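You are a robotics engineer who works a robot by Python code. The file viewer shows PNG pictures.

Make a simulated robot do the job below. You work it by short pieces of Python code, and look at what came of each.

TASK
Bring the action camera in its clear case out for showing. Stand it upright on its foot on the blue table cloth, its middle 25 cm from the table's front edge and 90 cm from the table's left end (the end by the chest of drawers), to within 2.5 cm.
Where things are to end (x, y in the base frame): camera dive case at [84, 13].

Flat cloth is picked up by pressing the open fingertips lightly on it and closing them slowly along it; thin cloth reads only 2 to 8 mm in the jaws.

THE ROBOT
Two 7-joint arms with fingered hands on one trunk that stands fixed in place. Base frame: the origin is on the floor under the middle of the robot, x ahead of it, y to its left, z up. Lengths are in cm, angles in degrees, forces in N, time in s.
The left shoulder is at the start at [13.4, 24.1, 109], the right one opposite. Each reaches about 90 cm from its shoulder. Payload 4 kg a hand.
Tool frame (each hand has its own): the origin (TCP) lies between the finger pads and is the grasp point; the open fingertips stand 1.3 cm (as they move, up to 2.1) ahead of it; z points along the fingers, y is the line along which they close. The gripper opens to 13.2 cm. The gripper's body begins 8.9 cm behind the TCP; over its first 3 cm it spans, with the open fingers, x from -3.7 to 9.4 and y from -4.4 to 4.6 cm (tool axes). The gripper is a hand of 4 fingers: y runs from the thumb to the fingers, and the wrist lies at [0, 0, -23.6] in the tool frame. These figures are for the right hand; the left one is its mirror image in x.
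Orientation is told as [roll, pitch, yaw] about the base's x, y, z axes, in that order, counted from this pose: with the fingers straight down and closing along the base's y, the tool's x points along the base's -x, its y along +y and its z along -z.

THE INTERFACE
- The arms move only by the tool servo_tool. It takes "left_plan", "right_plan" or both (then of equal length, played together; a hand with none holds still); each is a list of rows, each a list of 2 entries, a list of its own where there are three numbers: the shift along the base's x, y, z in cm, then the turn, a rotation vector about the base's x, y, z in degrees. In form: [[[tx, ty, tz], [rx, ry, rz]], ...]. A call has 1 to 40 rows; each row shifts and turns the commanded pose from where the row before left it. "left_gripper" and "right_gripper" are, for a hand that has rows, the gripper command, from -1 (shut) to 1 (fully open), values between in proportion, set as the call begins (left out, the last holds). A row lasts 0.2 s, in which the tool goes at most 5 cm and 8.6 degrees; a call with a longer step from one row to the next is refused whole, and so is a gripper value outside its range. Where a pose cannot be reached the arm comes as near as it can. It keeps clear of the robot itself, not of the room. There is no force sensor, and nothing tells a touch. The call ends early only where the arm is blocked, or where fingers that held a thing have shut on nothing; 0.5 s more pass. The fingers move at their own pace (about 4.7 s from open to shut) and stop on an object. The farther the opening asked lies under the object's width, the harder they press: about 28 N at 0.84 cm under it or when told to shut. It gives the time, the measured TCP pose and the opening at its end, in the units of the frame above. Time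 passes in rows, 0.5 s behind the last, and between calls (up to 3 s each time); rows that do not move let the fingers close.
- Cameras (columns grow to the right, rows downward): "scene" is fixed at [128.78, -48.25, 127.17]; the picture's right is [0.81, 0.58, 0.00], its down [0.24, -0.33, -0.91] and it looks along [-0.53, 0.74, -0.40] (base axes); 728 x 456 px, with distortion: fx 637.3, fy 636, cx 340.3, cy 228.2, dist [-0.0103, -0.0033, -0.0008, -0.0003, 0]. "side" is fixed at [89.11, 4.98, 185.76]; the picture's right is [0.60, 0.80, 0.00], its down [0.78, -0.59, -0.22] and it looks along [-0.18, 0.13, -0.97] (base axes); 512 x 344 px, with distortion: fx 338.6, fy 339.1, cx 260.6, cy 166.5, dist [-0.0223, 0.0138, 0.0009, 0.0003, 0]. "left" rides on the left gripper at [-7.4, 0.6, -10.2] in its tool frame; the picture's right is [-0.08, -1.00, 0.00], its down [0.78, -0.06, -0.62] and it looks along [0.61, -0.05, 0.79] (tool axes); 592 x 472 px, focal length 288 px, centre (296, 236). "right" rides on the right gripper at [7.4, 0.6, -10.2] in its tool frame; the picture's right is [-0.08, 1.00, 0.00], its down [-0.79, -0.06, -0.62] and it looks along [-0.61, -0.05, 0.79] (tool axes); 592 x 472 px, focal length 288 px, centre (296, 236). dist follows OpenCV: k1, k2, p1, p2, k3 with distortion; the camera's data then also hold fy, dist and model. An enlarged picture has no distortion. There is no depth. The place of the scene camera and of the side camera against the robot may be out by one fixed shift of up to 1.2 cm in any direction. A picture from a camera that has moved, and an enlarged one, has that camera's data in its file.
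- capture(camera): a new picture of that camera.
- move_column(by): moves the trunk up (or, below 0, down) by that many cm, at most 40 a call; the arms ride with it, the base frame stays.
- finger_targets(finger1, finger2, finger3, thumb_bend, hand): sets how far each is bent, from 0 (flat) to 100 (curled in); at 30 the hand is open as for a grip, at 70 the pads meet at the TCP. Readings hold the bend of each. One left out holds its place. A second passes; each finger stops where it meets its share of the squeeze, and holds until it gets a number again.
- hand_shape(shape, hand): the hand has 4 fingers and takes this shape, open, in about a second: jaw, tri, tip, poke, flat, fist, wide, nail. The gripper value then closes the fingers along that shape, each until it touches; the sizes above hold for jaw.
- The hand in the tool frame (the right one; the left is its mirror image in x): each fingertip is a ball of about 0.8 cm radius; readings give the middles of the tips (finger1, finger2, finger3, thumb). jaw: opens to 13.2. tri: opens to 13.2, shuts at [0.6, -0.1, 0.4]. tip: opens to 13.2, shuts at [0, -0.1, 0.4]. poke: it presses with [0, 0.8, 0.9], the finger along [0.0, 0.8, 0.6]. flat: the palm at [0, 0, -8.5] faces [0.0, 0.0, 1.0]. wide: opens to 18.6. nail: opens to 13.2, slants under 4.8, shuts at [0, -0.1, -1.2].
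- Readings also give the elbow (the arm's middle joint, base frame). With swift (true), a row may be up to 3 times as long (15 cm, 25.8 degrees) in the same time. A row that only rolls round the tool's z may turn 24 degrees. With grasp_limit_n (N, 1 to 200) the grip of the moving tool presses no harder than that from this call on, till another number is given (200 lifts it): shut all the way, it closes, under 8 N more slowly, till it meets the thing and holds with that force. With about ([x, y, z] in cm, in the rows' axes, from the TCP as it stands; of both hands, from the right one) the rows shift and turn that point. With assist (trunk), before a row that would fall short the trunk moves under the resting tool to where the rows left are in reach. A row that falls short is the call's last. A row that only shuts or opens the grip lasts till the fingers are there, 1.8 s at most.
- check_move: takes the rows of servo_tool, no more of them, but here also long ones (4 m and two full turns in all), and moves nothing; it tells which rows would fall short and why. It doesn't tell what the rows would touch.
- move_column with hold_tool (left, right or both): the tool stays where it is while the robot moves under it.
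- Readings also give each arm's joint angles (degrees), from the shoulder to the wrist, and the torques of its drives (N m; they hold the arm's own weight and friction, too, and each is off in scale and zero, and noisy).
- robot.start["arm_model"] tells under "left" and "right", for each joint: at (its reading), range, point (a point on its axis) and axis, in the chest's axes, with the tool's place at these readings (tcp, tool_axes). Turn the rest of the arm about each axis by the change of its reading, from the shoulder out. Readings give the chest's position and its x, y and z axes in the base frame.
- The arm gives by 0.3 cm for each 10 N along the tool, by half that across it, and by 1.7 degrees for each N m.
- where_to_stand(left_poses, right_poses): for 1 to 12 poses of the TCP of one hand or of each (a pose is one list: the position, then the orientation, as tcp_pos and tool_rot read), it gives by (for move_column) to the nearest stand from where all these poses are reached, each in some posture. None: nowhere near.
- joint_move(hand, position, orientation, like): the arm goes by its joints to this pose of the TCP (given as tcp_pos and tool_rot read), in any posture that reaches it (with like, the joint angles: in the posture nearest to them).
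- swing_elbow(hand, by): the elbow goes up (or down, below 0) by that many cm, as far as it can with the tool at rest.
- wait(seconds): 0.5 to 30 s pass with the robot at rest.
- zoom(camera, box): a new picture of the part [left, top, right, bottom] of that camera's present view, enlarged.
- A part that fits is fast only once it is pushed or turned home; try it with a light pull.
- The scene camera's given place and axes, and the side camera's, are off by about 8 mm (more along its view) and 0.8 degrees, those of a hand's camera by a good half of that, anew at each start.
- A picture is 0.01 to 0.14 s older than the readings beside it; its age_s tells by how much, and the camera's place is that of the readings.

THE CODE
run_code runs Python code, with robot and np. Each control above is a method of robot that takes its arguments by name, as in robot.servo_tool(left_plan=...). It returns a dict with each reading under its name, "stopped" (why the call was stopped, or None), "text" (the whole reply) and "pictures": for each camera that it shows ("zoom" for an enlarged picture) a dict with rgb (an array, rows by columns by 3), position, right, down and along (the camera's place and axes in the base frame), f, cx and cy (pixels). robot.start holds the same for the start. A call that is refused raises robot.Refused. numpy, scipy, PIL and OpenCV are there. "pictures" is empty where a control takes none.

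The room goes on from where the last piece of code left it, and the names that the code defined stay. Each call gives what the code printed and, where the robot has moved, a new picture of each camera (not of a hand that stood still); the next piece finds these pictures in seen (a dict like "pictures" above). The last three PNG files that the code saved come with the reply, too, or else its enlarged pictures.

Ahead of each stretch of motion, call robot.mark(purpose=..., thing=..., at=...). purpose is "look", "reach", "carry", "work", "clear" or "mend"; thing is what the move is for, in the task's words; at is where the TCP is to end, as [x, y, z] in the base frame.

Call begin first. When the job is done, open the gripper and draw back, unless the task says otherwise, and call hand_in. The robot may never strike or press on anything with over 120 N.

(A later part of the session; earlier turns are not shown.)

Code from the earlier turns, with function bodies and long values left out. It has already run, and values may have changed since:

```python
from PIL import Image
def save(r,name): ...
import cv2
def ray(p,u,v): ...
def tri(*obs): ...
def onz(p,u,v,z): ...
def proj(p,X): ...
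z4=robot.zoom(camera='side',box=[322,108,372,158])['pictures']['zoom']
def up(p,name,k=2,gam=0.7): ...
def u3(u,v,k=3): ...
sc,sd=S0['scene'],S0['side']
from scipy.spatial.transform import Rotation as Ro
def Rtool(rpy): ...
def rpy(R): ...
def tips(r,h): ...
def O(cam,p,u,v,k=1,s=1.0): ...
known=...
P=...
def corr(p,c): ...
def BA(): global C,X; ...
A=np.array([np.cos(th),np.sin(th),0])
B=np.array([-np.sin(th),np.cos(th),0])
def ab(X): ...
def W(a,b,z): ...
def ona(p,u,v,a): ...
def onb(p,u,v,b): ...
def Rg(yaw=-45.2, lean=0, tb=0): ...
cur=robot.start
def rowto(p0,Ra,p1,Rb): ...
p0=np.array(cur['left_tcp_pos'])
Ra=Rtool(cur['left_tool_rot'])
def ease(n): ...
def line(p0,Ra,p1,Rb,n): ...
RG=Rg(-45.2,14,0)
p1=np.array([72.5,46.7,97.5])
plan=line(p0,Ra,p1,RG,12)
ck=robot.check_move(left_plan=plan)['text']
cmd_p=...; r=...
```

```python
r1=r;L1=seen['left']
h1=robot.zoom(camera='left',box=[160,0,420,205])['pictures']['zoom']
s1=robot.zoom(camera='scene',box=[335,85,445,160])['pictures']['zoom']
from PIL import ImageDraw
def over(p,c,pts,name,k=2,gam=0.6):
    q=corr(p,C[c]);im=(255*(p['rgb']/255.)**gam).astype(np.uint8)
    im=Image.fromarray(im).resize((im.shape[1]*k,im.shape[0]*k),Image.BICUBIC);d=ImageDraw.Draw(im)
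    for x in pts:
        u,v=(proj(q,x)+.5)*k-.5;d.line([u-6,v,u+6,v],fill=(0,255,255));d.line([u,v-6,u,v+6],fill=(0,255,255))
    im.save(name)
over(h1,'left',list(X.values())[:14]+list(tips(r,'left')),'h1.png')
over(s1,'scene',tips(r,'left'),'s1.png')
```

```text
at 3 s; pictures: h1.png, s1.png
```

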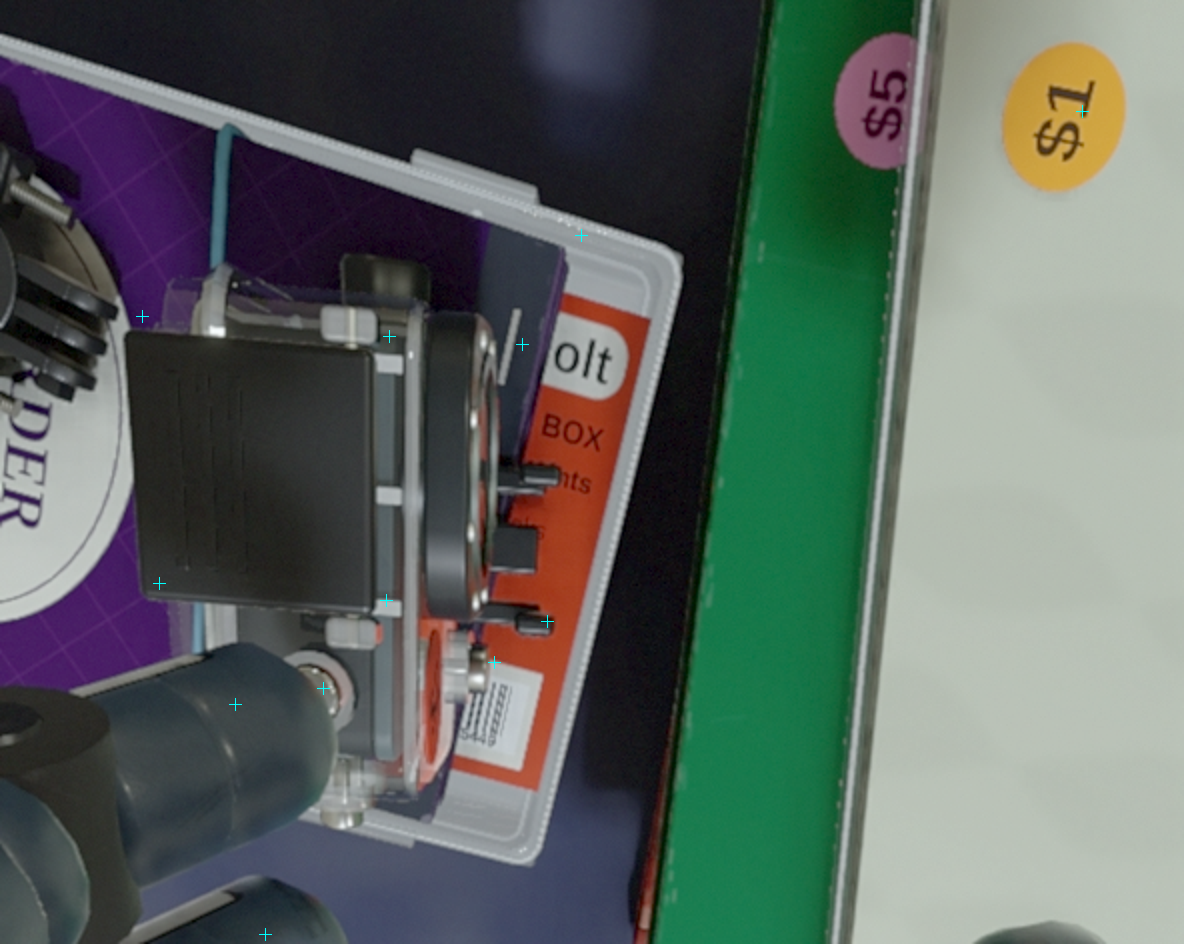

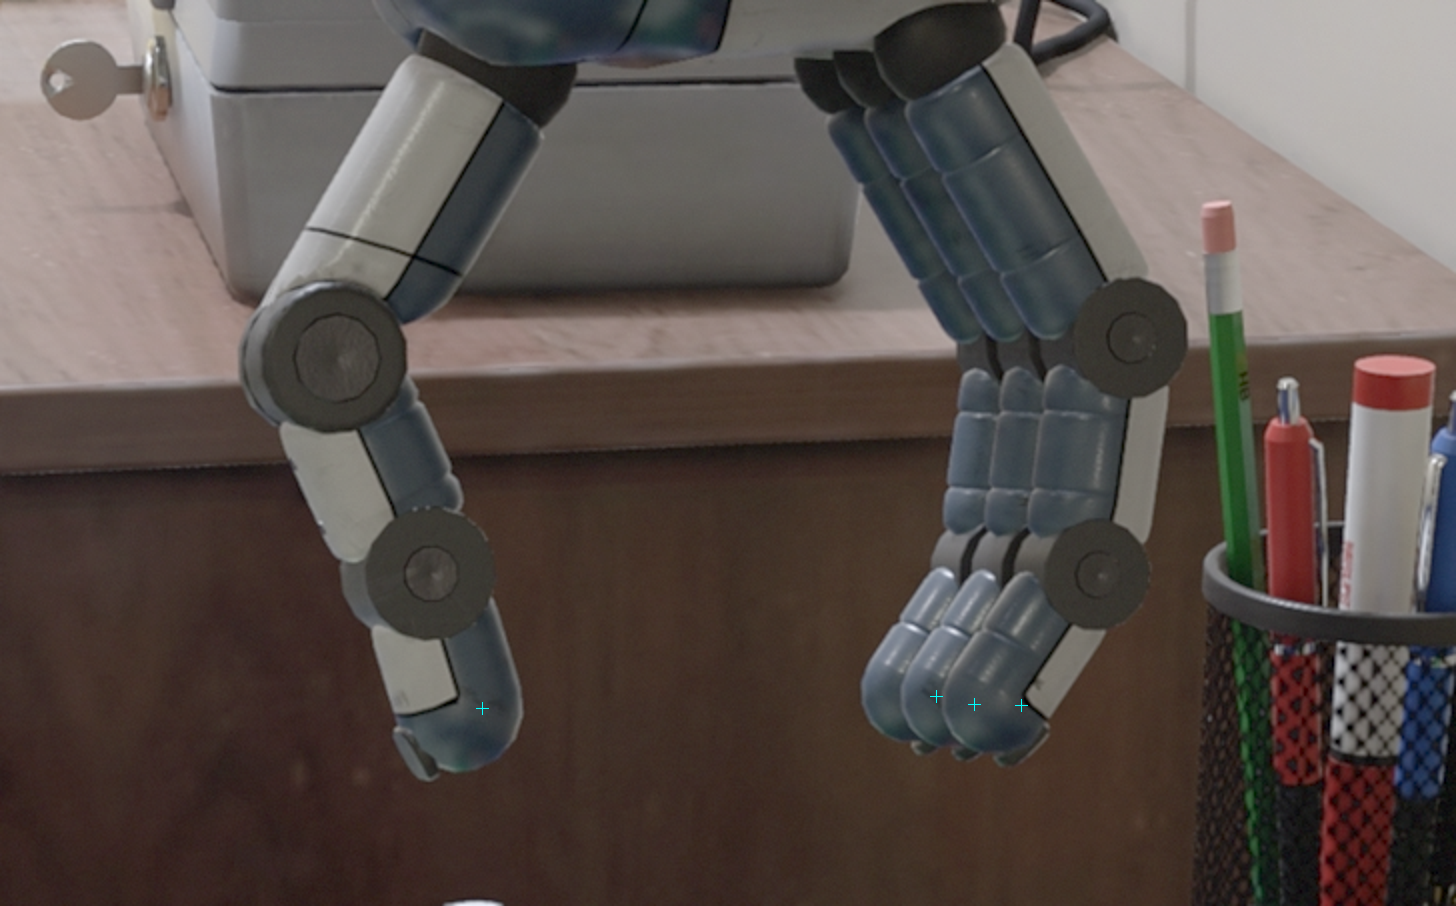

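```python
T1=tips(r1,'left')
print(h1['position'],L1['position'],r1['pictures'].get('left',{}).get('position'))
known+= [(T1[3],O('scene',s1,459,708,2)),(T1[0],O('scene',s1,996,702,2)),(T1[1],O('scene',s1,953,695,2)),(T1[2],O('scene',s1,913,690,2))]
for n,(u,v) in {'latch ff':(372,612),'latch bf':(143,597),'latch bn':(126,332),'latch fn':(373,350),'$1':(1064,116),'staple':(508,346),'front button':(481,668),'prong far':(535,622),'nb corner':(563,248)}.items():
    P[n].append(O('left',h1,u,v,2,1.5))
BA()
for n in list(P)[:13]+['w fr']: print(n,ab(X[n]))
r=robot.move_column(by=-8,hold_tool='left');print(r['text'])
```

```text
[ 76.27  43.88 108.96] [ 76.27  43.88 108.96] None
known scene [-1.1 -0.4]
known scene [-1.3 -0.5]
known scene [-1.4  0.2]
known scene [-0.9 -0.2]
known side [-0.9 -0.4]
known scene [0.9 0.6]
known scene [-0.4 -0.5]
known scene [ 0.3 -0.1]
known scene [1.3 0.1]
known side [ 0.2 -2.1]
known side [-0.8  0.1]
known scene [ 1.1 -0.3]
known scene [1.  0.2]
known scene [0.6 0.9]
known scene [0.9 0.5]
top button [76.81 49.13 89.82] [0.4, 0.4]
latch ff [77.06 47.66 89.62] [0.5, 0.2, 0.2]
latch bf [79.27 49.92 89.57] [0.1, 0.3, 0.2]
latch bn [81.54 47.61 89.63] [0.2, 0.4, 0.2]
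latch fn [79.32 45.35 89.69] [0.2, 0.5, 0.2]
$1 [75.49 36.43 87.71] [0.1, 0.4, 0.4]
g nr [79.93 37.47 86.8 ] [0.3, 0.2]
staple [78.95 43.93 81.78] [0.4, 0.3, 0.5]
front button [75.32 47.63 85.5 ] [0.2, 0.2, 0.2]
prong far [75.11 46.71 82.57] [0.1, 0.5, 0.6]
ring [85.93 50.31 83.28] [0.5, 0.5]
nb corner [79.47 42.08 81.72] [0.2, 0.6, 0.7]
g fr [65.03 53.5  86.83] [0.4, 0.4]
g fl [44.16 33.99 86.84] [0.1, 0.2, 0.6]
w fl [48.81 28.47 87.68] [0.5, 0.9, 0.7]
w fr [65.94 47.49 87.68] [0.1, 0.0]
line [54.23 28.05 87.68] [0.2, 0.2, 0.1]
blue key [38.17 77.61 76.57] [0.1, 0.5, 0.7]
plus key [39.99 76.45 76.58] [0.1, 0.3, 0.2]
red key [38.44 85.49 77.05] [0.4, 0.4]
tcorner [ 4.2  59.7  74.96] [0.0, 0.1]
crumb [40.38 60.52 74.95] [0.4, 1.0]
crumb2 [36.47 63.61 74.96] [0.3, 0.6]
gold [54.75 37.29 86.85] [0.4, 0.3]
diamond [105.04  -6.52  84.82] [0.1, 0.1, 0.3]
diamond2 [102.66 -17.01  84.79] [0.1, 0.3]
sid l [ 90.21 -12.66  84.79] [0.3, 1.0, 1.2]
sid r [115.22   1.95  84.83] [0.3, 0.7, 1.1]
sid line [ 97.61 -15.67  84.82] [0.1, 0.1, 0.5]
pin [116.65   8.29  75.75] [0.6, 0.4, 2.1]
frame [119.83  13.6   76.56] [0.5, 0.8, 0.2]
scene [ 0.44 -0.34 -0.87  0.65  0.16 -0.02]
side [ 0.13 -0.6  -0.06 -0.21  0.16 -0.09]
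left [-0.19  0.2  -0.05 -0.1  -0.32 -0.01]
right [ 0.01 -0.07 -0.01 -0.05  0.27 -0.14]
top button [2.000e-02 2.140e+00 8.982e+01]
latch ff [-0.84  0.92 89.62]
latch bf [ 2.33  0.96 89.57]
latch bn [ 2.31 -2.27 89.63]
latch fn [-0.86 -2.32 89.69]
$1 [-9.87 -5.95 87.71]
g nr [-5.98 -8.34 86.8 ]
staple [-2.12 -3.06 81.78]
front button [-2.09  2.12 85.5 ]
prong far [-2.89  1.62 82.57]
ring [ 7.32 -3.45 83.28]
nb corner [-3.06 -4.74 81.72]
g fr [-5.26 13.54 86.83]
w fr [-8.85  8.63 87.68]
time: 4.8
left_tcp_pos: [72.47, 46.68, 97.49]
left_tool_rot: [0.1, -14.0, -45.2]
left_finger_gap: 5.79
left_shape: jaw
left_bend: [53.0, 53.0, 53.0, 52.0]
left_fingertips: [[-2.34, 3.7, 0.48], [0.02, 3.67, 0.53], [2.28, 3.71, 0.48], [-0.01, -3.8, 0.27]]
left_joint angles: [170.1, 6.1, -45.3, 63.4, 41.0, -80.2, -1.2]
left_joint torques: [22.92, -3.92, -3.17, -3.98, 0.36, 0.2, -0.05]
left_elbow: [44.52, 29.81, 123.32]
right_tcp_pos: [45.96, -1.63, 94.47]
right_tool_rot: [-0.1, 0.0, 0.0]
right_finger_gap: 13.17
right_shape: jaw
right_bend: [30.0, 30.0, 30.0, 30.0]
right_fingertips: [[2.24, 7.43, 0.54], [0.02, 7.38, 0.51], [-2.25, 7.41, 0.47], [-0.01, -7.5, 0.49]]
right_joint angles: [169.9, 19.5, 78.1, 118.4, -49.3, -76.0, -1.0]
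right_joint torques: [10.9, 1.39, 5.53, -3.41, 0.18, 0.09, -0.05]
right_elbow: [43.21, -32.89, 123.63]
trunk travel left (down, up): [-2.7, 32.4]
chest position: [17.69, -0.01, 101.5]
chest axes: [[0.8258, 0.0, -0.5639], [0.0, 1.0, 0.0001], [0.5639, -0.0001, 0.8258]]
at 5 s; pictures: scene, right, side
```

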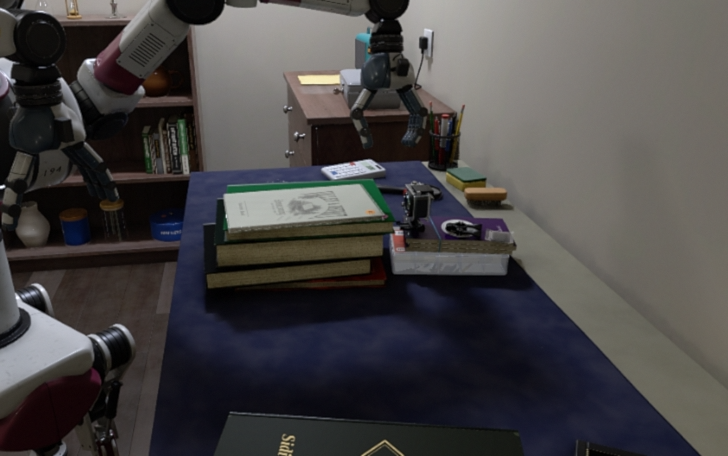

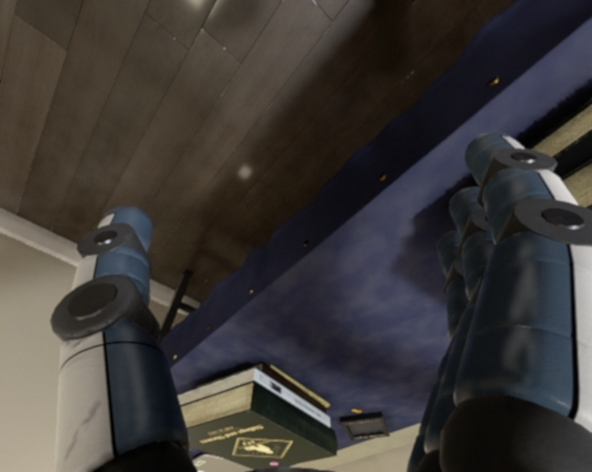

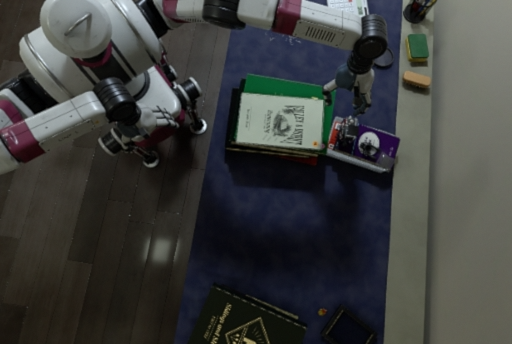

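```python
def bez(ctrl,n):
    ctrl=np.array(ctrl,float);t=np.linspace(0,1,400)
    from math import comb
    m=len(ctrl)-1;c=sum(comb(m,i)*((1-t)**(m-i)*t**i)[:,None]*ctrl[i] for i in range(m+1))
    s=np.r_[0,np.cumsum(np.linalg.norm(np.diff(c,axis=0),axis=1))];s/=s[-1]
    return np.array([np.interp(ease(n),s,c[:,j]) for j in range(3)]).T
def rows(path,rv=(0,0,0)):
    n=len(path)-1;return [[d.tolist(),(np.array(rv,float)*s).tolist()] for d,s in zip(np.diff(path,axis=0),np.diff(ease(n)))]
G=W(-0.1,0.26,87.35);PG=W(-0.1,0.26,91.8)
way=np.array([cmd_p,W(-0.1,.26,95),G,W(0,0.2,97),[84.6,13,92],[84.6,13,80.5],[84.6,13,90],[76,14,97]])
ck=robot.check_move(left_plan=rows(way))['text'];print(ck)
if ck.startswith('every row'):
    robot.mark(purpose='reach',thing='action camera in its clear case',at=G.round(1).tolist())
    r=robot.servo_tool(left_plan=rows(bez([cmd_p,W(-0.1,0.26,96),PG],8)));print(r['text']);cmd_p=PG
```

```text
left hand would fall short: row 7 (row 7: the arm would meet the robot's body; short by 5.3 cm and 0.0 degrees; another posture of the arm reaches the last pose; with assist the robot looks for a place from which the rows are in reach)
left fingertips at the last pose, as now bent (base frame): [[80.3, 15.0, 97.0], [78.7, 16.6, 96.4], [77.1, 18.1, 95.9], [73.3, 11.2, 96.6]]
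at 5 s; pictures: scene, side
```

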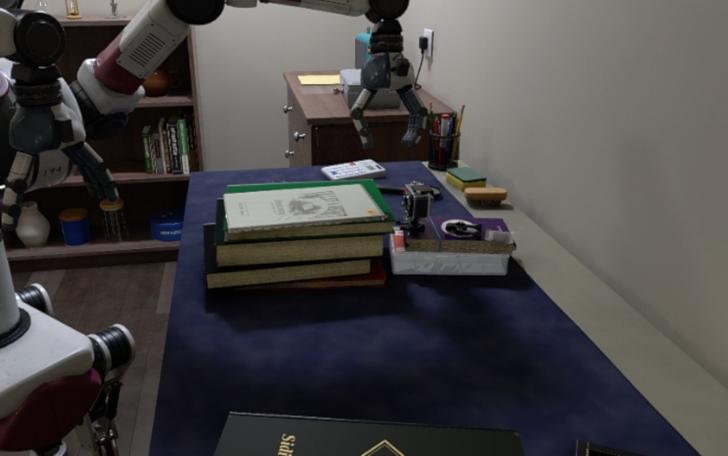

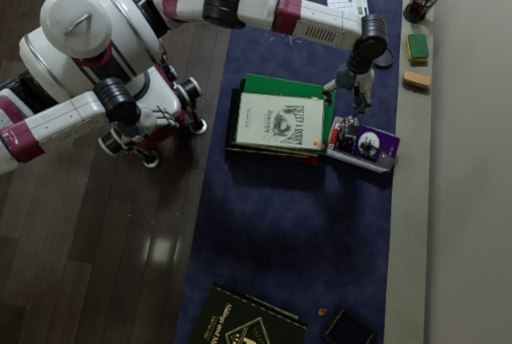

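```python
plan=rows(bez([cmd_p,W(-0.1,0.26,96),PG],8))
ck=robot.check_move(left_plan=plan)['text'];print(ck)
if ck.startswith('every row'):
    robot.mark(purpose='reach',thing='action camera in its clear case',at=G.round(1).tolist())
    r=robot.servo_tool(left_plan=plan);cmd_p=PG
def show(r):
    for k in ['stopped','time','left_tcp_pos','left_tool_rot','left_finger_gap','left_bend','left_fingertips','left_joint angles','left_joint torques','left_elbow','chest position']: print(k,r.get(k))
show(r);print([ab(t) for t in tips(r,'left')])
h2=robot.zoom(camera='left',box=[170,90,430,297])['pictures']['zoom']
s2=robot.zoom(camera='scene',box=[350,150,490,240])['pictures']['zoom']
fin=list(tips(r,'left')+G-PG)
over(h2,'left',list(X.values())[:14]+fin,'h2.png')
over(s2,'scene',list(tips(r,'left'))+fin,'s2.png')
```

```text
every row is in reach
left fingertips at the last pose, as now bent (base frame): [[82.3, 48.7, 91.8], [80.7, 50.3, 91.2], [79.2, 51.9, 90.7], [75.3, 44.9, 91.4]]
stopped None
time 6.8
left_tcp_pos [78.1, 47.78, 91.74]
left_tool_rot [0.0, -14.0, -45.2]
left_finger_gap 5.79
left_bend [53.0, 53.0, 53.0, 52.0]
left_fingertips [[-2.34, 3.7, 0.48], [0.02, 3.67, 0.53], [2.28, 3.71, 0.48], [-0.01, -3.8, 0.27]]
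left_joint angles [156.0, 10.8, -45.3, 46.9, 46.7, -81.4, 2.8]
left_joint torques [26.92, -2.98, -2.56, -4.39, 0.36, 0.23, -0.08]
left_elbow [48.46, 32.17, 116.55]
chest position [17.54, -0.02, 101.66]
[array([ 3.68, -2.12, 91.84]), array([ 3.65,  0.16, 91.22]), array([ 3.69,  2.36, 90.72]), array([-3.82,  0.19, 91.48])]
at 7 s; pictures: scene, left, side, h2.png, s2.png
```

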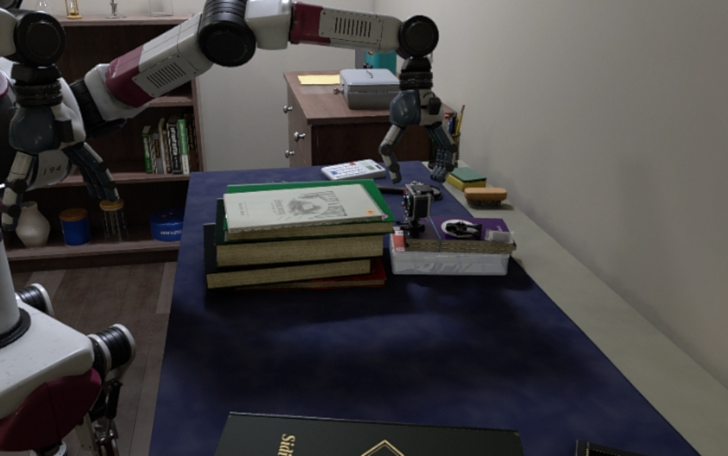

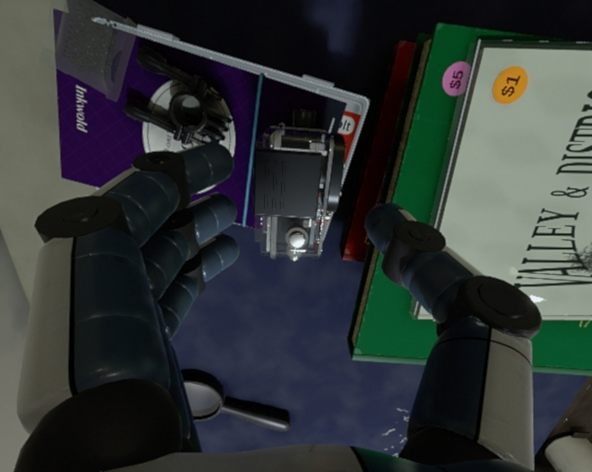

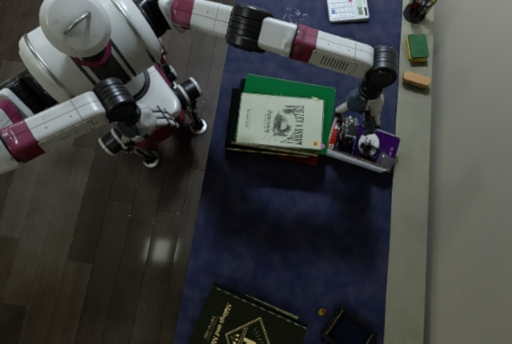

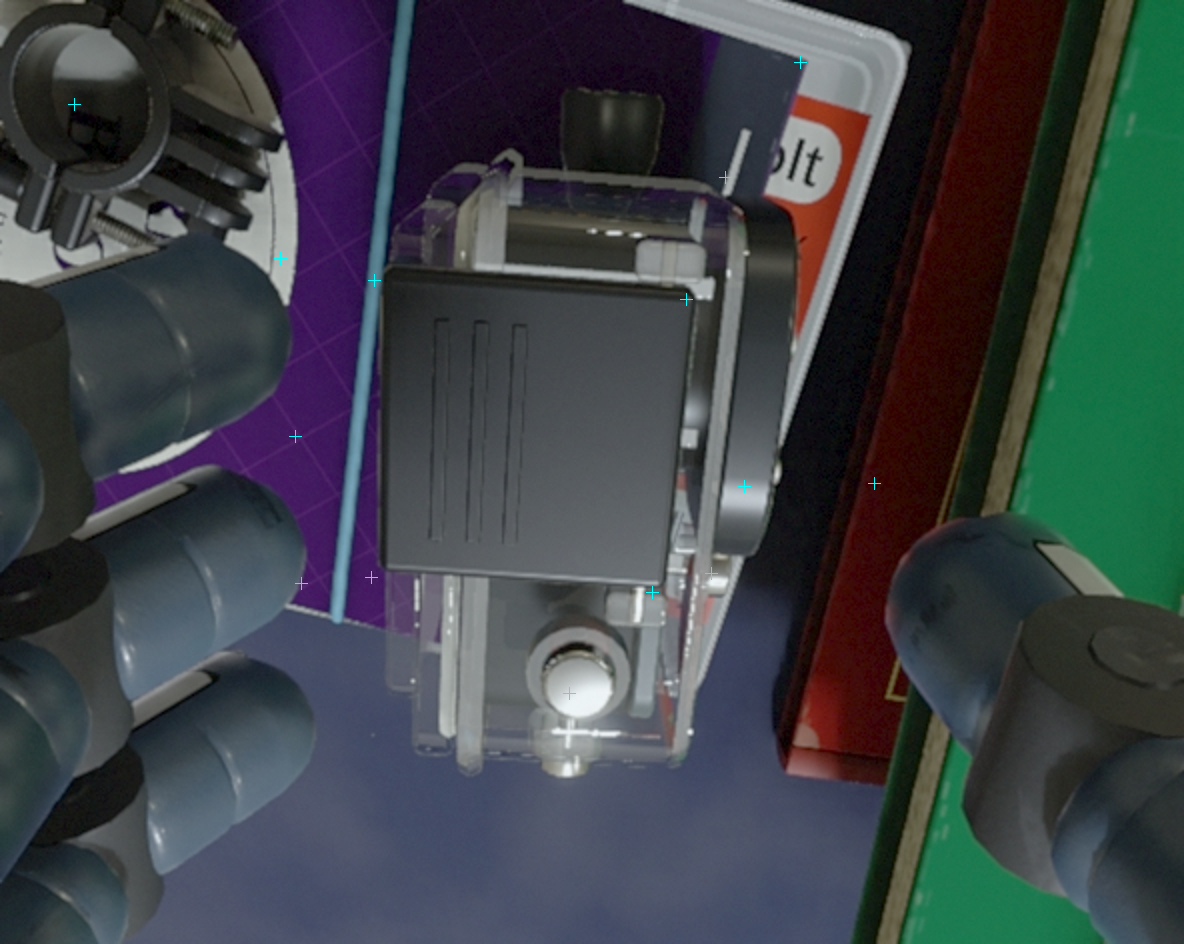

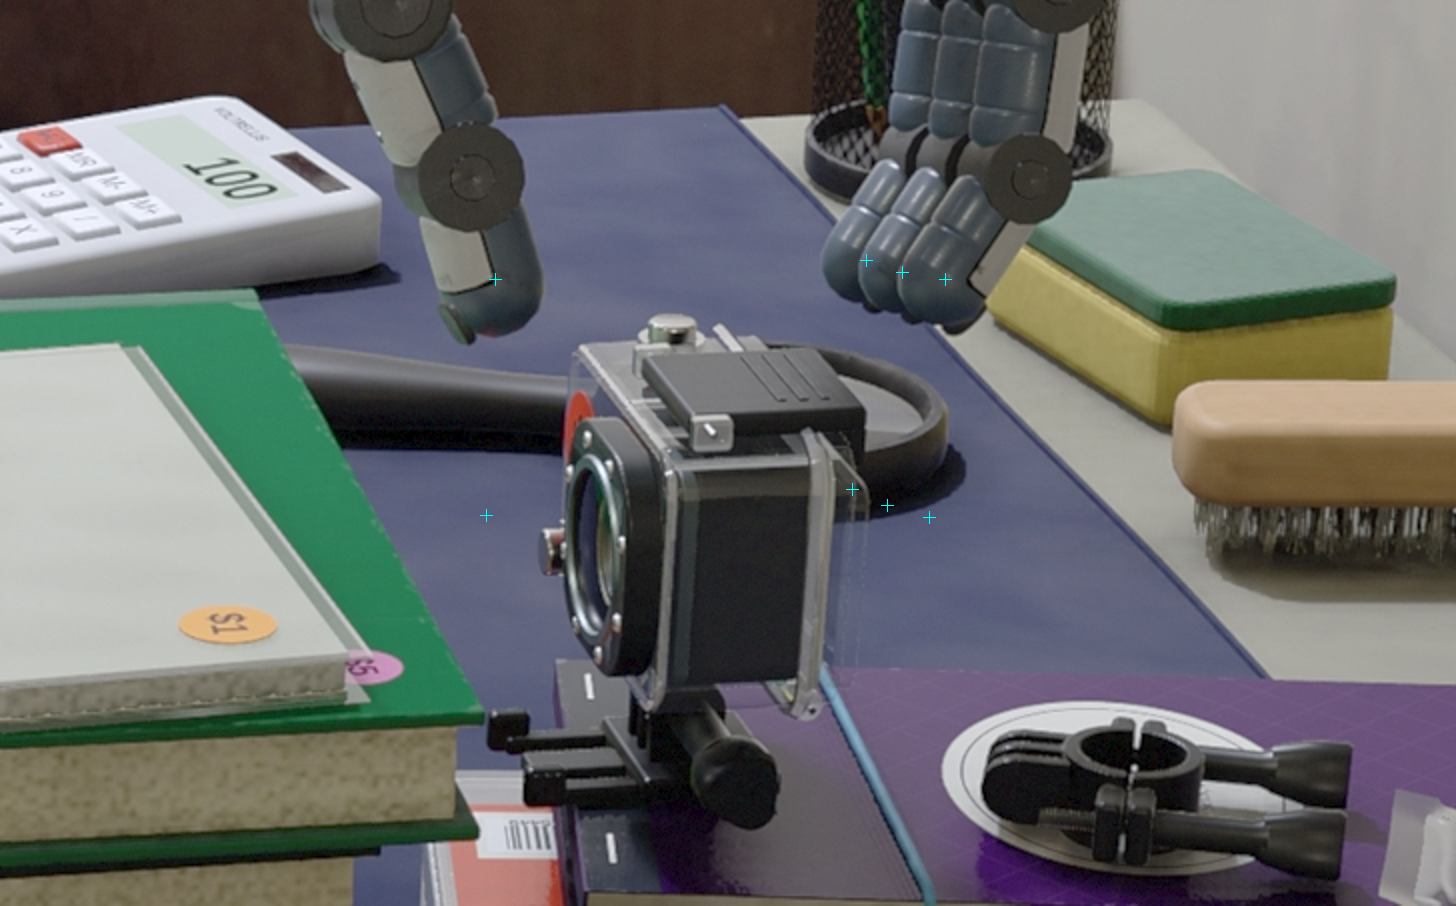

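```python
r2=r;T2=tips(r2,'left')
known+= [(T2[3],O('scene',s2,492,284,2)),(T2[0],O('scene',s2,944,282,2)),(T2[1],O('scene',s2,901,272,2)),(T2[2],O('scene',s2,863,263,2))]
for n,(u,v) in {'latch ff':(662,584),'latch bf':(383,568),'latch bn':(385,268),'latch fn':(694,289),'top button':(578,686),'nb corner':(805,58),'ring':(82,94)}.items():
    P[n].append(O('left',h2,u,v,2,1.5))
import io,contextlib
with contextlib.redirect_stdout(io.StringIO()): BA()
for n in list(P)[:13]+['crumb','tcorner','pin']: print(n,ab(X[n]))
H1,H2,S2=corr(h1,C['left']),corr(h2,C['left']),corr(s2,C['scene']);Z4=corr(z4,C['side'])
for n,o in {'panel far':[(H2,*u3(388,690,2)),(Z4,*u3(1003,266))],'door far':[(H2,*u3(414,754,2)),(Z4,*u3(992,218))],'door near':[(H2,*u3(425,203,2)),(H1,*u3(168,280,2))],'panel near':[(H2,*u3(392,238,2)),(S2,*u3(868,490,2))],'front far':[(H2,*u3(686,764,2)),(S2,*u3(580,346,2))]}.items():
    x,e=tri(*o);print(n,ab(x),e)
print('lens',ab(onz(H2,*u3(776,470,2),88.7)),ab(onz(H2,*u3(792,330,2),88.7)))
```

```text
top button [2.000e-02 2.040e+00 8.987e+01]
latch ff [-0.83  0.83 89.66]
latch bf [ 2.32  0.86 89.62]
latch bn [ 2.31 -2.38 89.69]
latch fn [-0.85 -2.4  89.74]
$1 [-9.86 -6.02 87.75]
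g nr [-5.98 -8.41 86.85]
staple [-2.11 -3.15 81.83]
front button [-2.07  2.05 85.53]
prong far [-2.88  1.53 82.61]
ring [ 7.28 -3.62 83.38]
nb corner [-3.06 -4.85 81.78]
g fr [-5.24 13.42 86.87]
crumb [-17.75  35.72  74.95]
tcorner [-43.94  60.56  74.96]
pin [ -0.53 -55.02  75.87]
panel far [ 2.37  3.01 88.21] [0.0, 0.0]
door far [ 1.9   3.34 89.23] [0.04, 0.04]
door near [ 1.96 -3.01 89.05] [0.01, 0.01]
panel near [ 2.39 -2.54 88.18] [0.01, 0.01]
front far [-1.38  3.36 89.06] [0.08, 0.08]
lens [-2.15 -0.33 88.7 ] [-2.11 -1.93 88.7 ]
at 7 s; pictures: none, as the robot has not moved
```

```python
G=W(0.03,0.22,87.3)
r=robot.servo_tool(left_plan=rows(bez([cmd_p,G],5)));cmd_p=G
show(r);print([ab(t) for t in tips(r,'left')])
h3=robot.zoom(camera='left',box=[170,110,430,317])['pictures']['zoom']
s3=robot.zoom(camera='scene',box=[350,160,490,250])['pictures']['zoom']
up(h3,'h3.png');up(s3,'s3.png',2,0.6)
```

```text
stopped None
time 8.1
left_tcp_pos [78.13, 47.8, 87.25]
left_tool_rot [0.0, -14.0, -45.2]
left_finger_gap 5.79
left_bend [53.0, 53.0, 53.0, 52.0]
left_fingertips [[-2.34, 3.7, 0.48], [0.02, 3.67, 0.53], [2.28, 3.71, 0.48], [-0.01, -3.8, 0.27]]
left_joint angles [153.5, 10.7, -43.2, 50.4, 47.4, -76.2, 0.5]
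left_joint torques [27.41, -3.23, -3.01, -3.8, 0.35, 0.15, -0.12]
left_elbow [49.54, 32.31, 115.21]
chest position [17.55, -0.01, 101.65]
[array([ 3.72, -2.12, 87.35]), array([ 3.69,  0.15, 86.73]), array([ 3.73,  2.36, 86.23]), array([-3.78,  0.19, 86.99])]
at 8 s; pictures: scene, left, side, h3.png, s3.png
```

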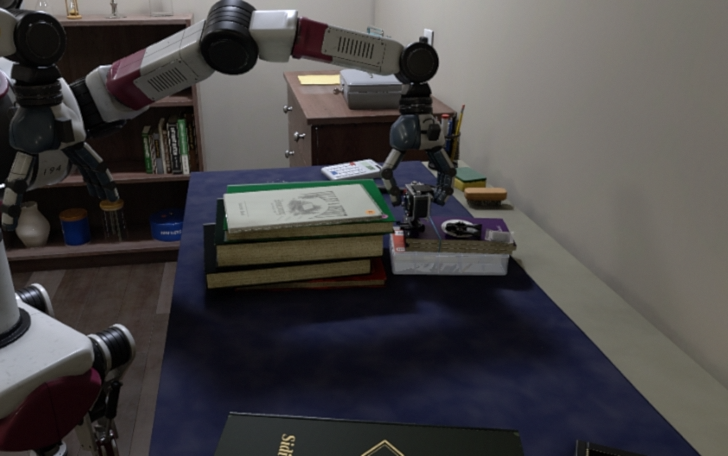

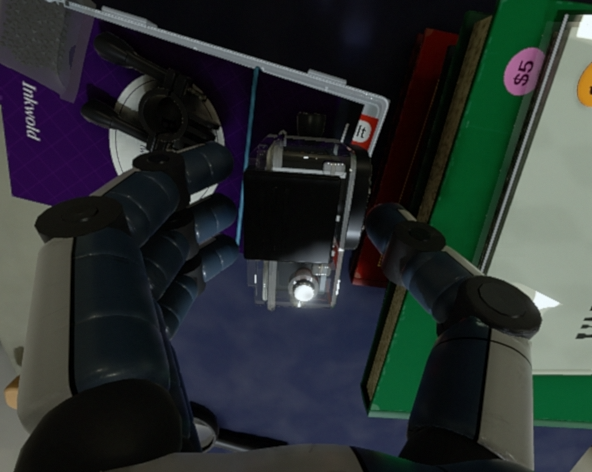

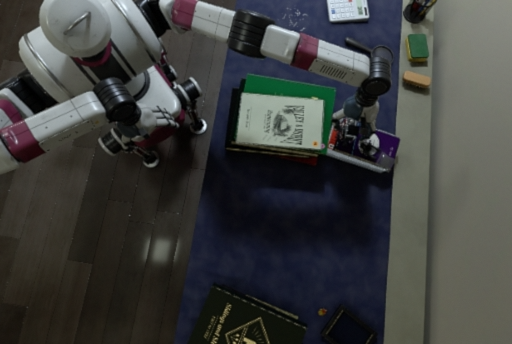

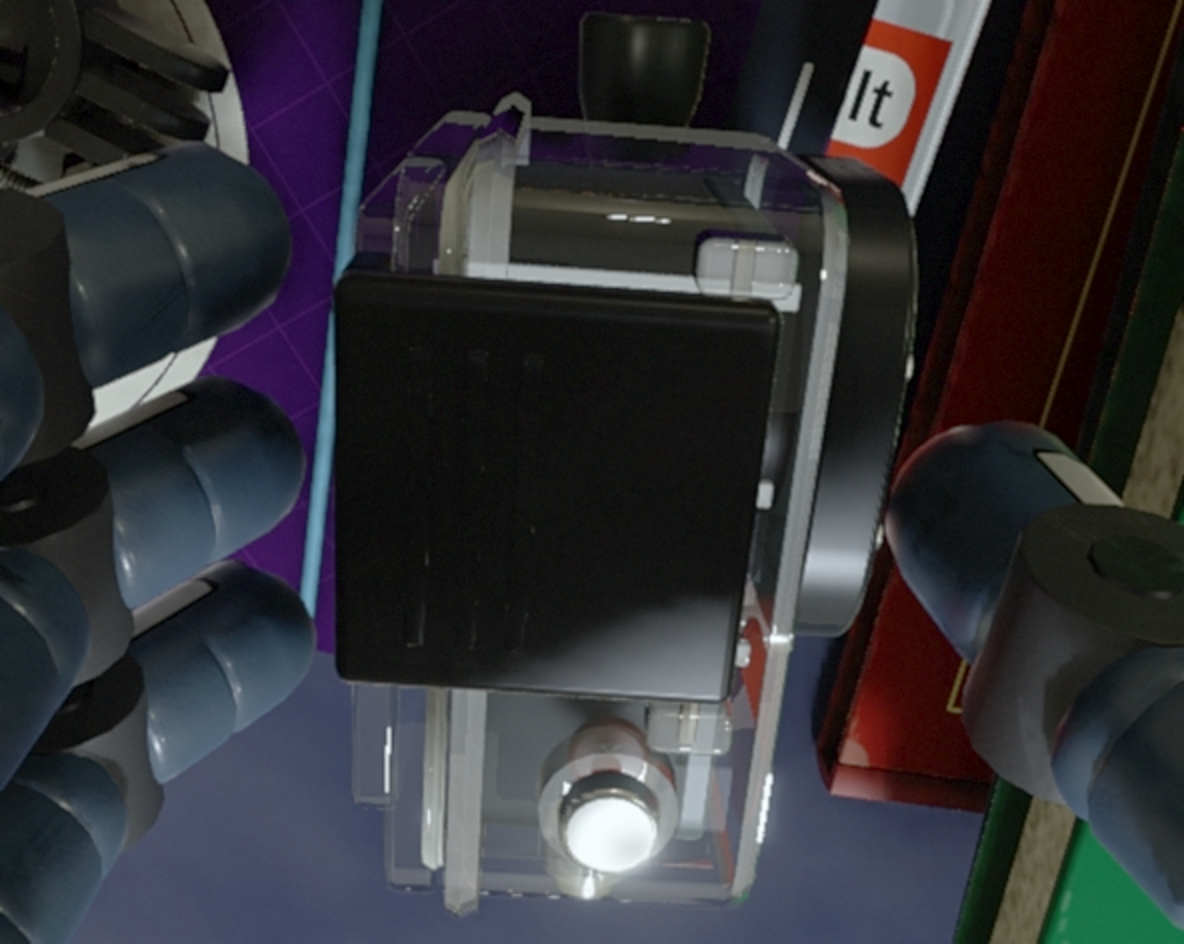

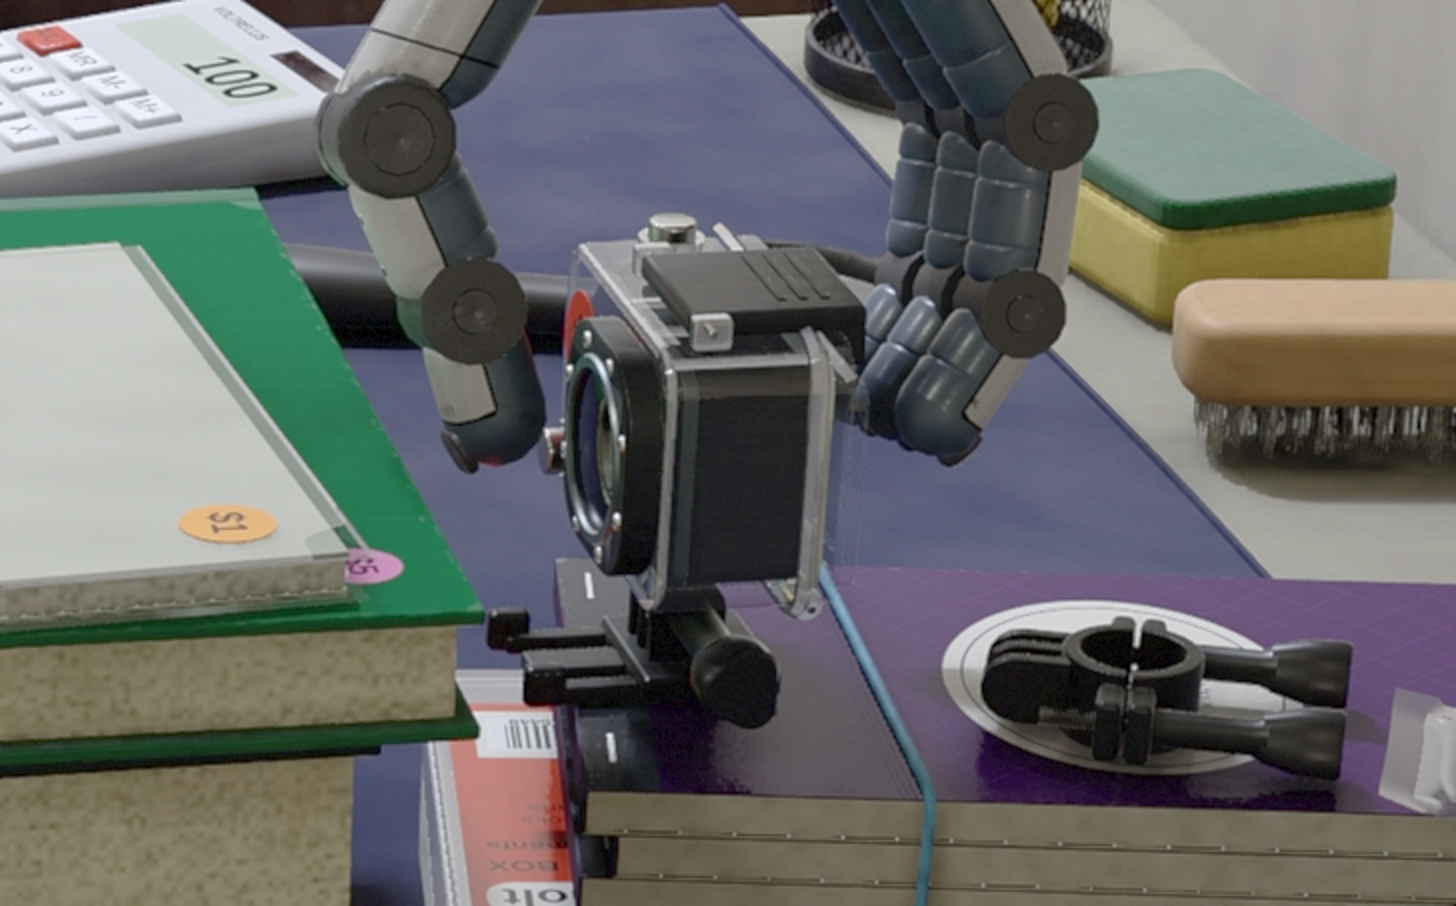

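```python
ZR=[[0,0,0],[0,0,0]]
r=robot.servo_tool(left_plan=[ZR],left_gripper=-1,grasp_limit_n=12)
show(r);print([ab(t) for t in tips(r,'left')]);r4=r
h4=robot.zoom(camera='left',box=[170,110,430,317])['pictures']['zoom']
s4=robot.zoom(camera='scene',box=[350,160,490,250])['pictures']['zoom']
up(h4,'h4.png');up(s4,'s4.png',2,0.6)
```

```text
stopped None
time 9.7
left_tcp_pos [78.13, 47.79, 87.27]
left_tool_rot [0.0, -14.0, -45.2]
left_finger_gap 4.16
left_bend [58.0, 58.0, 58.0, 57.0]
left_fingertips [[-2.28, 2.81, 0.55], [-0.01, 2.89, 0.5], [2.31, 2.81, 0.52], [0.02, -3.03, 0.28]]
left_joint angles [153.6, 10.7, -43.3, 50.5, 47.4, -76.1, 0.5]
left_joint torques [27.27, -2.92, -3.17, -3.93, 0.33, 0.09, -0.07]
left_elbow [49.54, 32.31, 115.21]
chest position [17.54, -0.02, 101.65]
[array([ 2.82, -2.09, 87.29]), array([ 2.9 ,  0.12, 86.79]), array([ 2.82,  2.37, 86.21]), array([-3.02,  0.21, 86.99])]
at 10 s; pictures: scene, left, side, h4.png, s4.png
```

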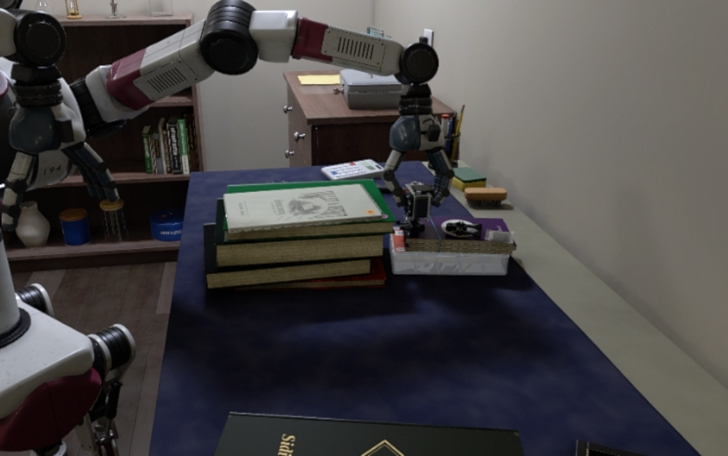

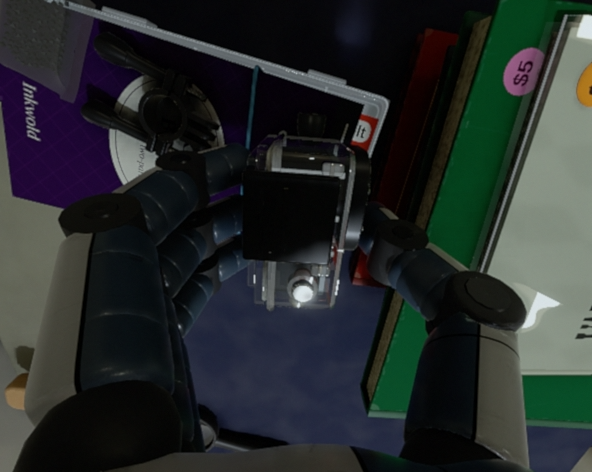

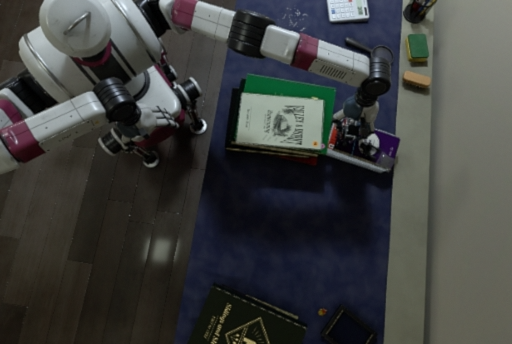

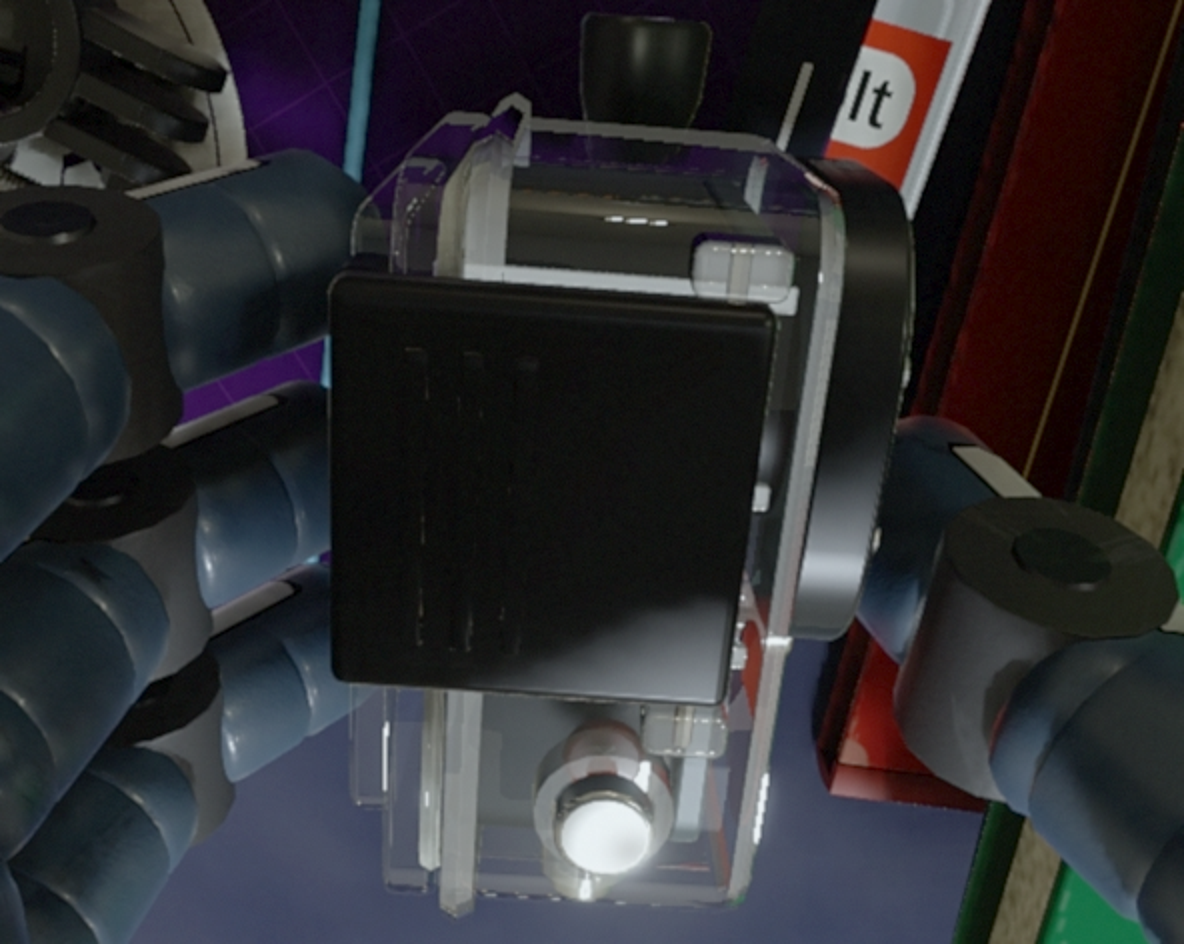

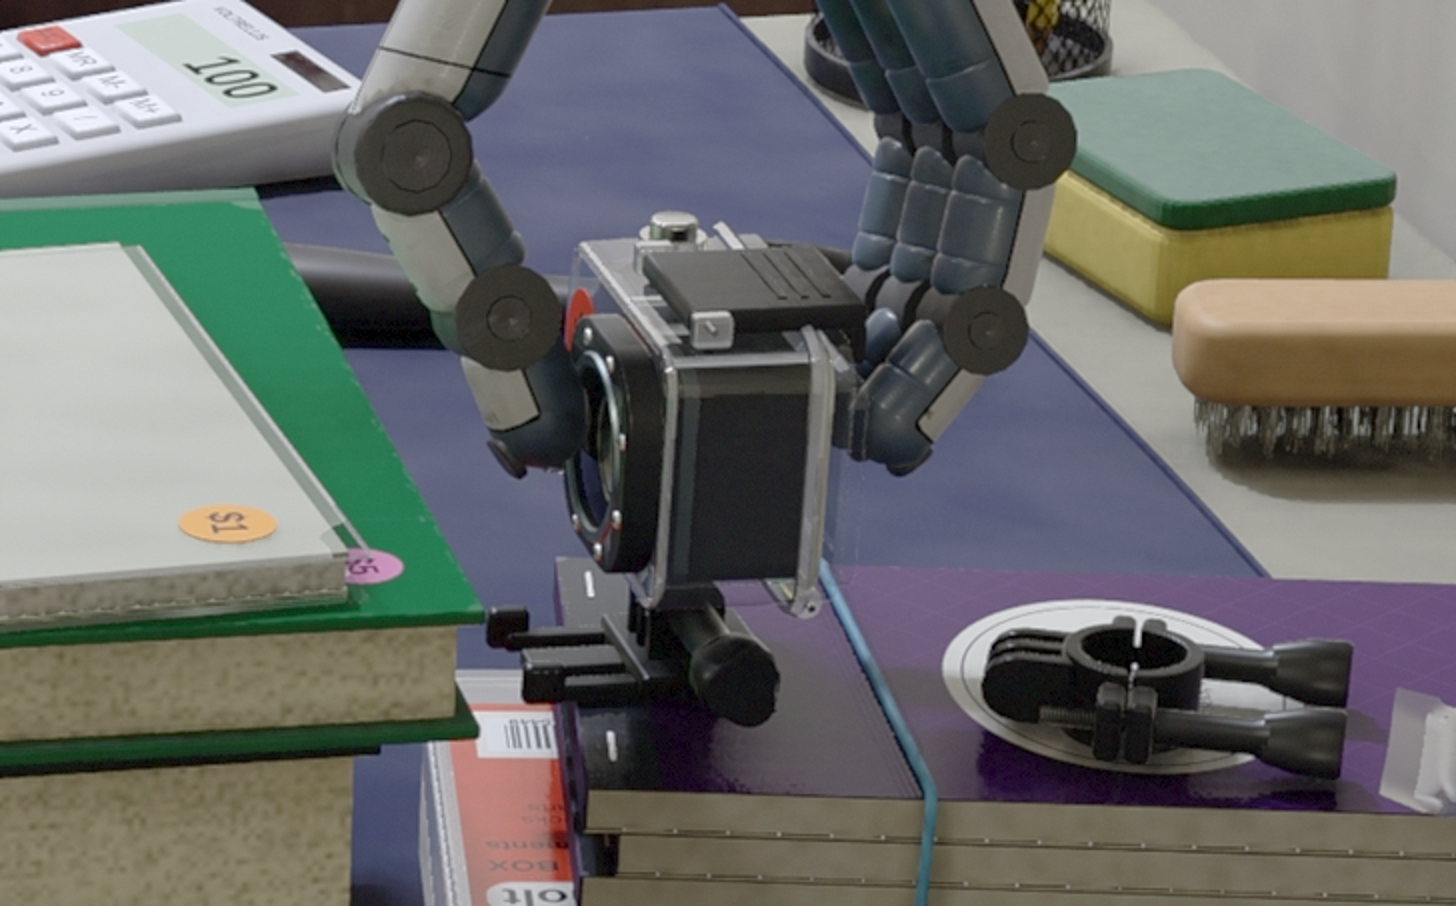

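```python
from scipy import ndimage as ni
ga=robot.zoom(camera='scene',box=[230,265,520,415])['pictures']['zoom']
gb=robot.zoom(camera='side',box=[225,150,385,275])['pictures']['zoom']
def ortho(p,c,z,cx,cy,hw=10,st=0.1):
    q=corr(p,C[c]);g=np.arange(-hw,hw,st);aa,bb=np.meshgrid(g,-g)
    Xw=np.array([cx,cy,z])+aa[...,None]*A+bb[...,None]*B-q['position']
    w=Xw@q['along'];u=q['cx']+q['f']*(Xw@q['right'])/w;v=q['cy']+q['f']*(Xw@q['down'])/w
    return cv2.remap(p['rgb'].astype(np.float32),u.astype(np.float32),v.astype(np.float32),cv2.INTER_LINEAR,borderMode=cv2.BORDER_REPLICATE)
def bp(im):
    g=np.log(im.mean(2)+5);return ni.gaussian_filter(g,3)-ni.gaussian_filter(g,15)
def sweep(pa,ca,pb,cb,cx,cy,hw):
    zs=np.arange(73.5,77,0.05);s=[np.corrcoef(bp(ortho(pa,ca,z,cx,cy,hw)).ravel(),bp(ortho(pb,cb,z,cx,cy,hw)).ravel())[0,1] for z in zs]
    return zs[np.argmax(s)].round(2),np.max(s).round(3)
for c in [(84.5,13,10),(84.5,13,5),(86,28,6),(92,22,6),(76,12,6)]: print(c,sweep(ga,'scene',gb,'side',*c))
im=np.hstack([ortho(ga,'scene',75.1,84.5,18,20),ortho(gb,'side',75.1,84.5,18,20)])
Image.fromarray((255*(im/255)**.6).astype(np.uint8)).save('o.png')
SC,SD=corr(sc,C['scene']),corr(sd,C['side'])
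e=[onz(SD,*u3(u,v),75.1) for u,v in [(707,5),(620,500),(522,1025)]]+[onz(SC,*u3(u,v,2),75.1) for u,v in [(381,346),(340,625),(298,905)]]
E=np.array(e)[:,:2];m=E.mean(0);d=np.linalg.svd(E-m)[2][0];d*=np.sign(d[0]);n=np.array([-d[1],d[0]])
c0=m+d*((X['tcorner'][:2]-m)@d);print('goal by edges',c0+90*d+25*n); ED=(c0,d,n)
```

```text
(84.5, 13, 10) (np.float64(75.0), np.float64(0.988))
(84.5, 13, 5) (np.float64(75.0), np.float64(0.981))
(86, 28, 6) (np.float64(75.0), np.float64(0.994))
(92, 22, 6) (np.float64(75.05), np.float64(0.993))
(76, 12, 6) (np.float64(74.95), np.float64(0.991))
goal by edges [85.64285636 13.49434865]
at 10 s; pictures: o.png
```

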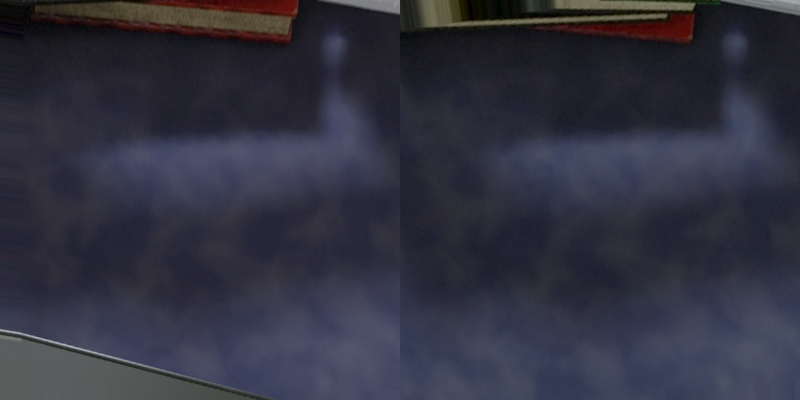

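```python
GO=np.array([84.6,13.2,80.47])
ctrl=[cmd_p,cmd_p+[0,0,9],cmd_p+[0.5,0,15],[83,30,101],[84.6,13.2,98],[84.6,13.2,88],GO+[0,0,2]]
path=bez(ctrl,24)
for p in path:
    q=ab(p);print(p.round(1),q,'foot z',round(p[2]-5.5,1))
plan=rows(path)
print(max(np.linalg.norm(x[0]) for x in plan))
print(robot.check_move(left_plan=plan+[[[0,0,-2.2],[0,0,0]],[[0,0,10],[0,0,0]]])['text'])
```

```text
[78.2 47.8 87.3] [3.00e-02 2.20e-01 8.73e+01] foot z 81.8
[78.2 47.8 87.6] [3.000e-02 2.200e-01 8.756e+01] foot z 82.1
[78.2 47.8 88.3] [3.000e-02 2.200e-01 8.831e+01] foot z 82.8
[78.2 47.8 89.5] [2.000e-02 1.900e-01 8.952e+01] foot z 84.0
[78.2 47.6 91.1] [-2.000e-02  7.000e-02  9.111e+01] foot z 85.6
[78.4 47.3 93. ] [-0.19 -0.28 93.03] foot z 87.5
[78.6 46.3 95.1] [-0.66 -1.15 95.07] foot z 89.6
[79.1 44.6 96.8] [-1.58 -2.71 96.84] foot z 91.3
[79.7 42.1 98. ] [-2.89 -4.83 98.03] foot z 92.5
[80.3 39.3 98.7] [-4.43 -7.25 98.69] foot z 93.2
[80.9 36.3 98.9] [-6.11 -9.82 98.93] foot z 93.4
[81.5 33.2 98.8] [ -7.88 -12.45  98.81] foot z 93.3
[82.1 30.1 98.4] [ -9.68 -15.07  98.39] foot z 92.9
[82.6 27.  97.7] [-11.48 -17.65  97.69] foot z 92.2
[83.1 24.  96.7] [-13.23 -20.1   96.72] foot z 91.2
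[83.5 21.2 95.5] [-14.88 -22.38  95.46] foot z 90.0
[83.9 18.7 93.9] [-16.37 -24.41  93.93] foot z 88.4
[84.2 16.7 92.1] [-17.64 -26.09  92.15] foot z 86.6
[84.4 15.1 90.2] [-18.61 -27.36  90.17] foot z 84.7
[84.5 14.  88.2] [-19.24 -28.18  88.15] foot z 82.7
[84.6 13.5 86.3] [-19.59 -28.62  86.27] foot z 80.8
[84.6 13.3 84.7] [-19.73 -28.79  84.68] foot z 79.2
[84.6 13.2 83.5] [-19.76 -28.84  83.48] foot z 78.0
[84.6 13.2 82.7] [-19.77 -28.85  82.73] foot z 77.2
[84.6 13.2 82.5] [-19.77 -28.85  82.47] foot z 77.0
3.2145142132575764
every row is in reach
left fingertips at the last pose, as now bent (base frame): [[88.2, 13.6, 90.2], [86.7, 15.2, 89.7], [85.1, 16.7, 89.1], [82.5, 11.0, 89.9]]
at 10 s; pictures: scene, side
```

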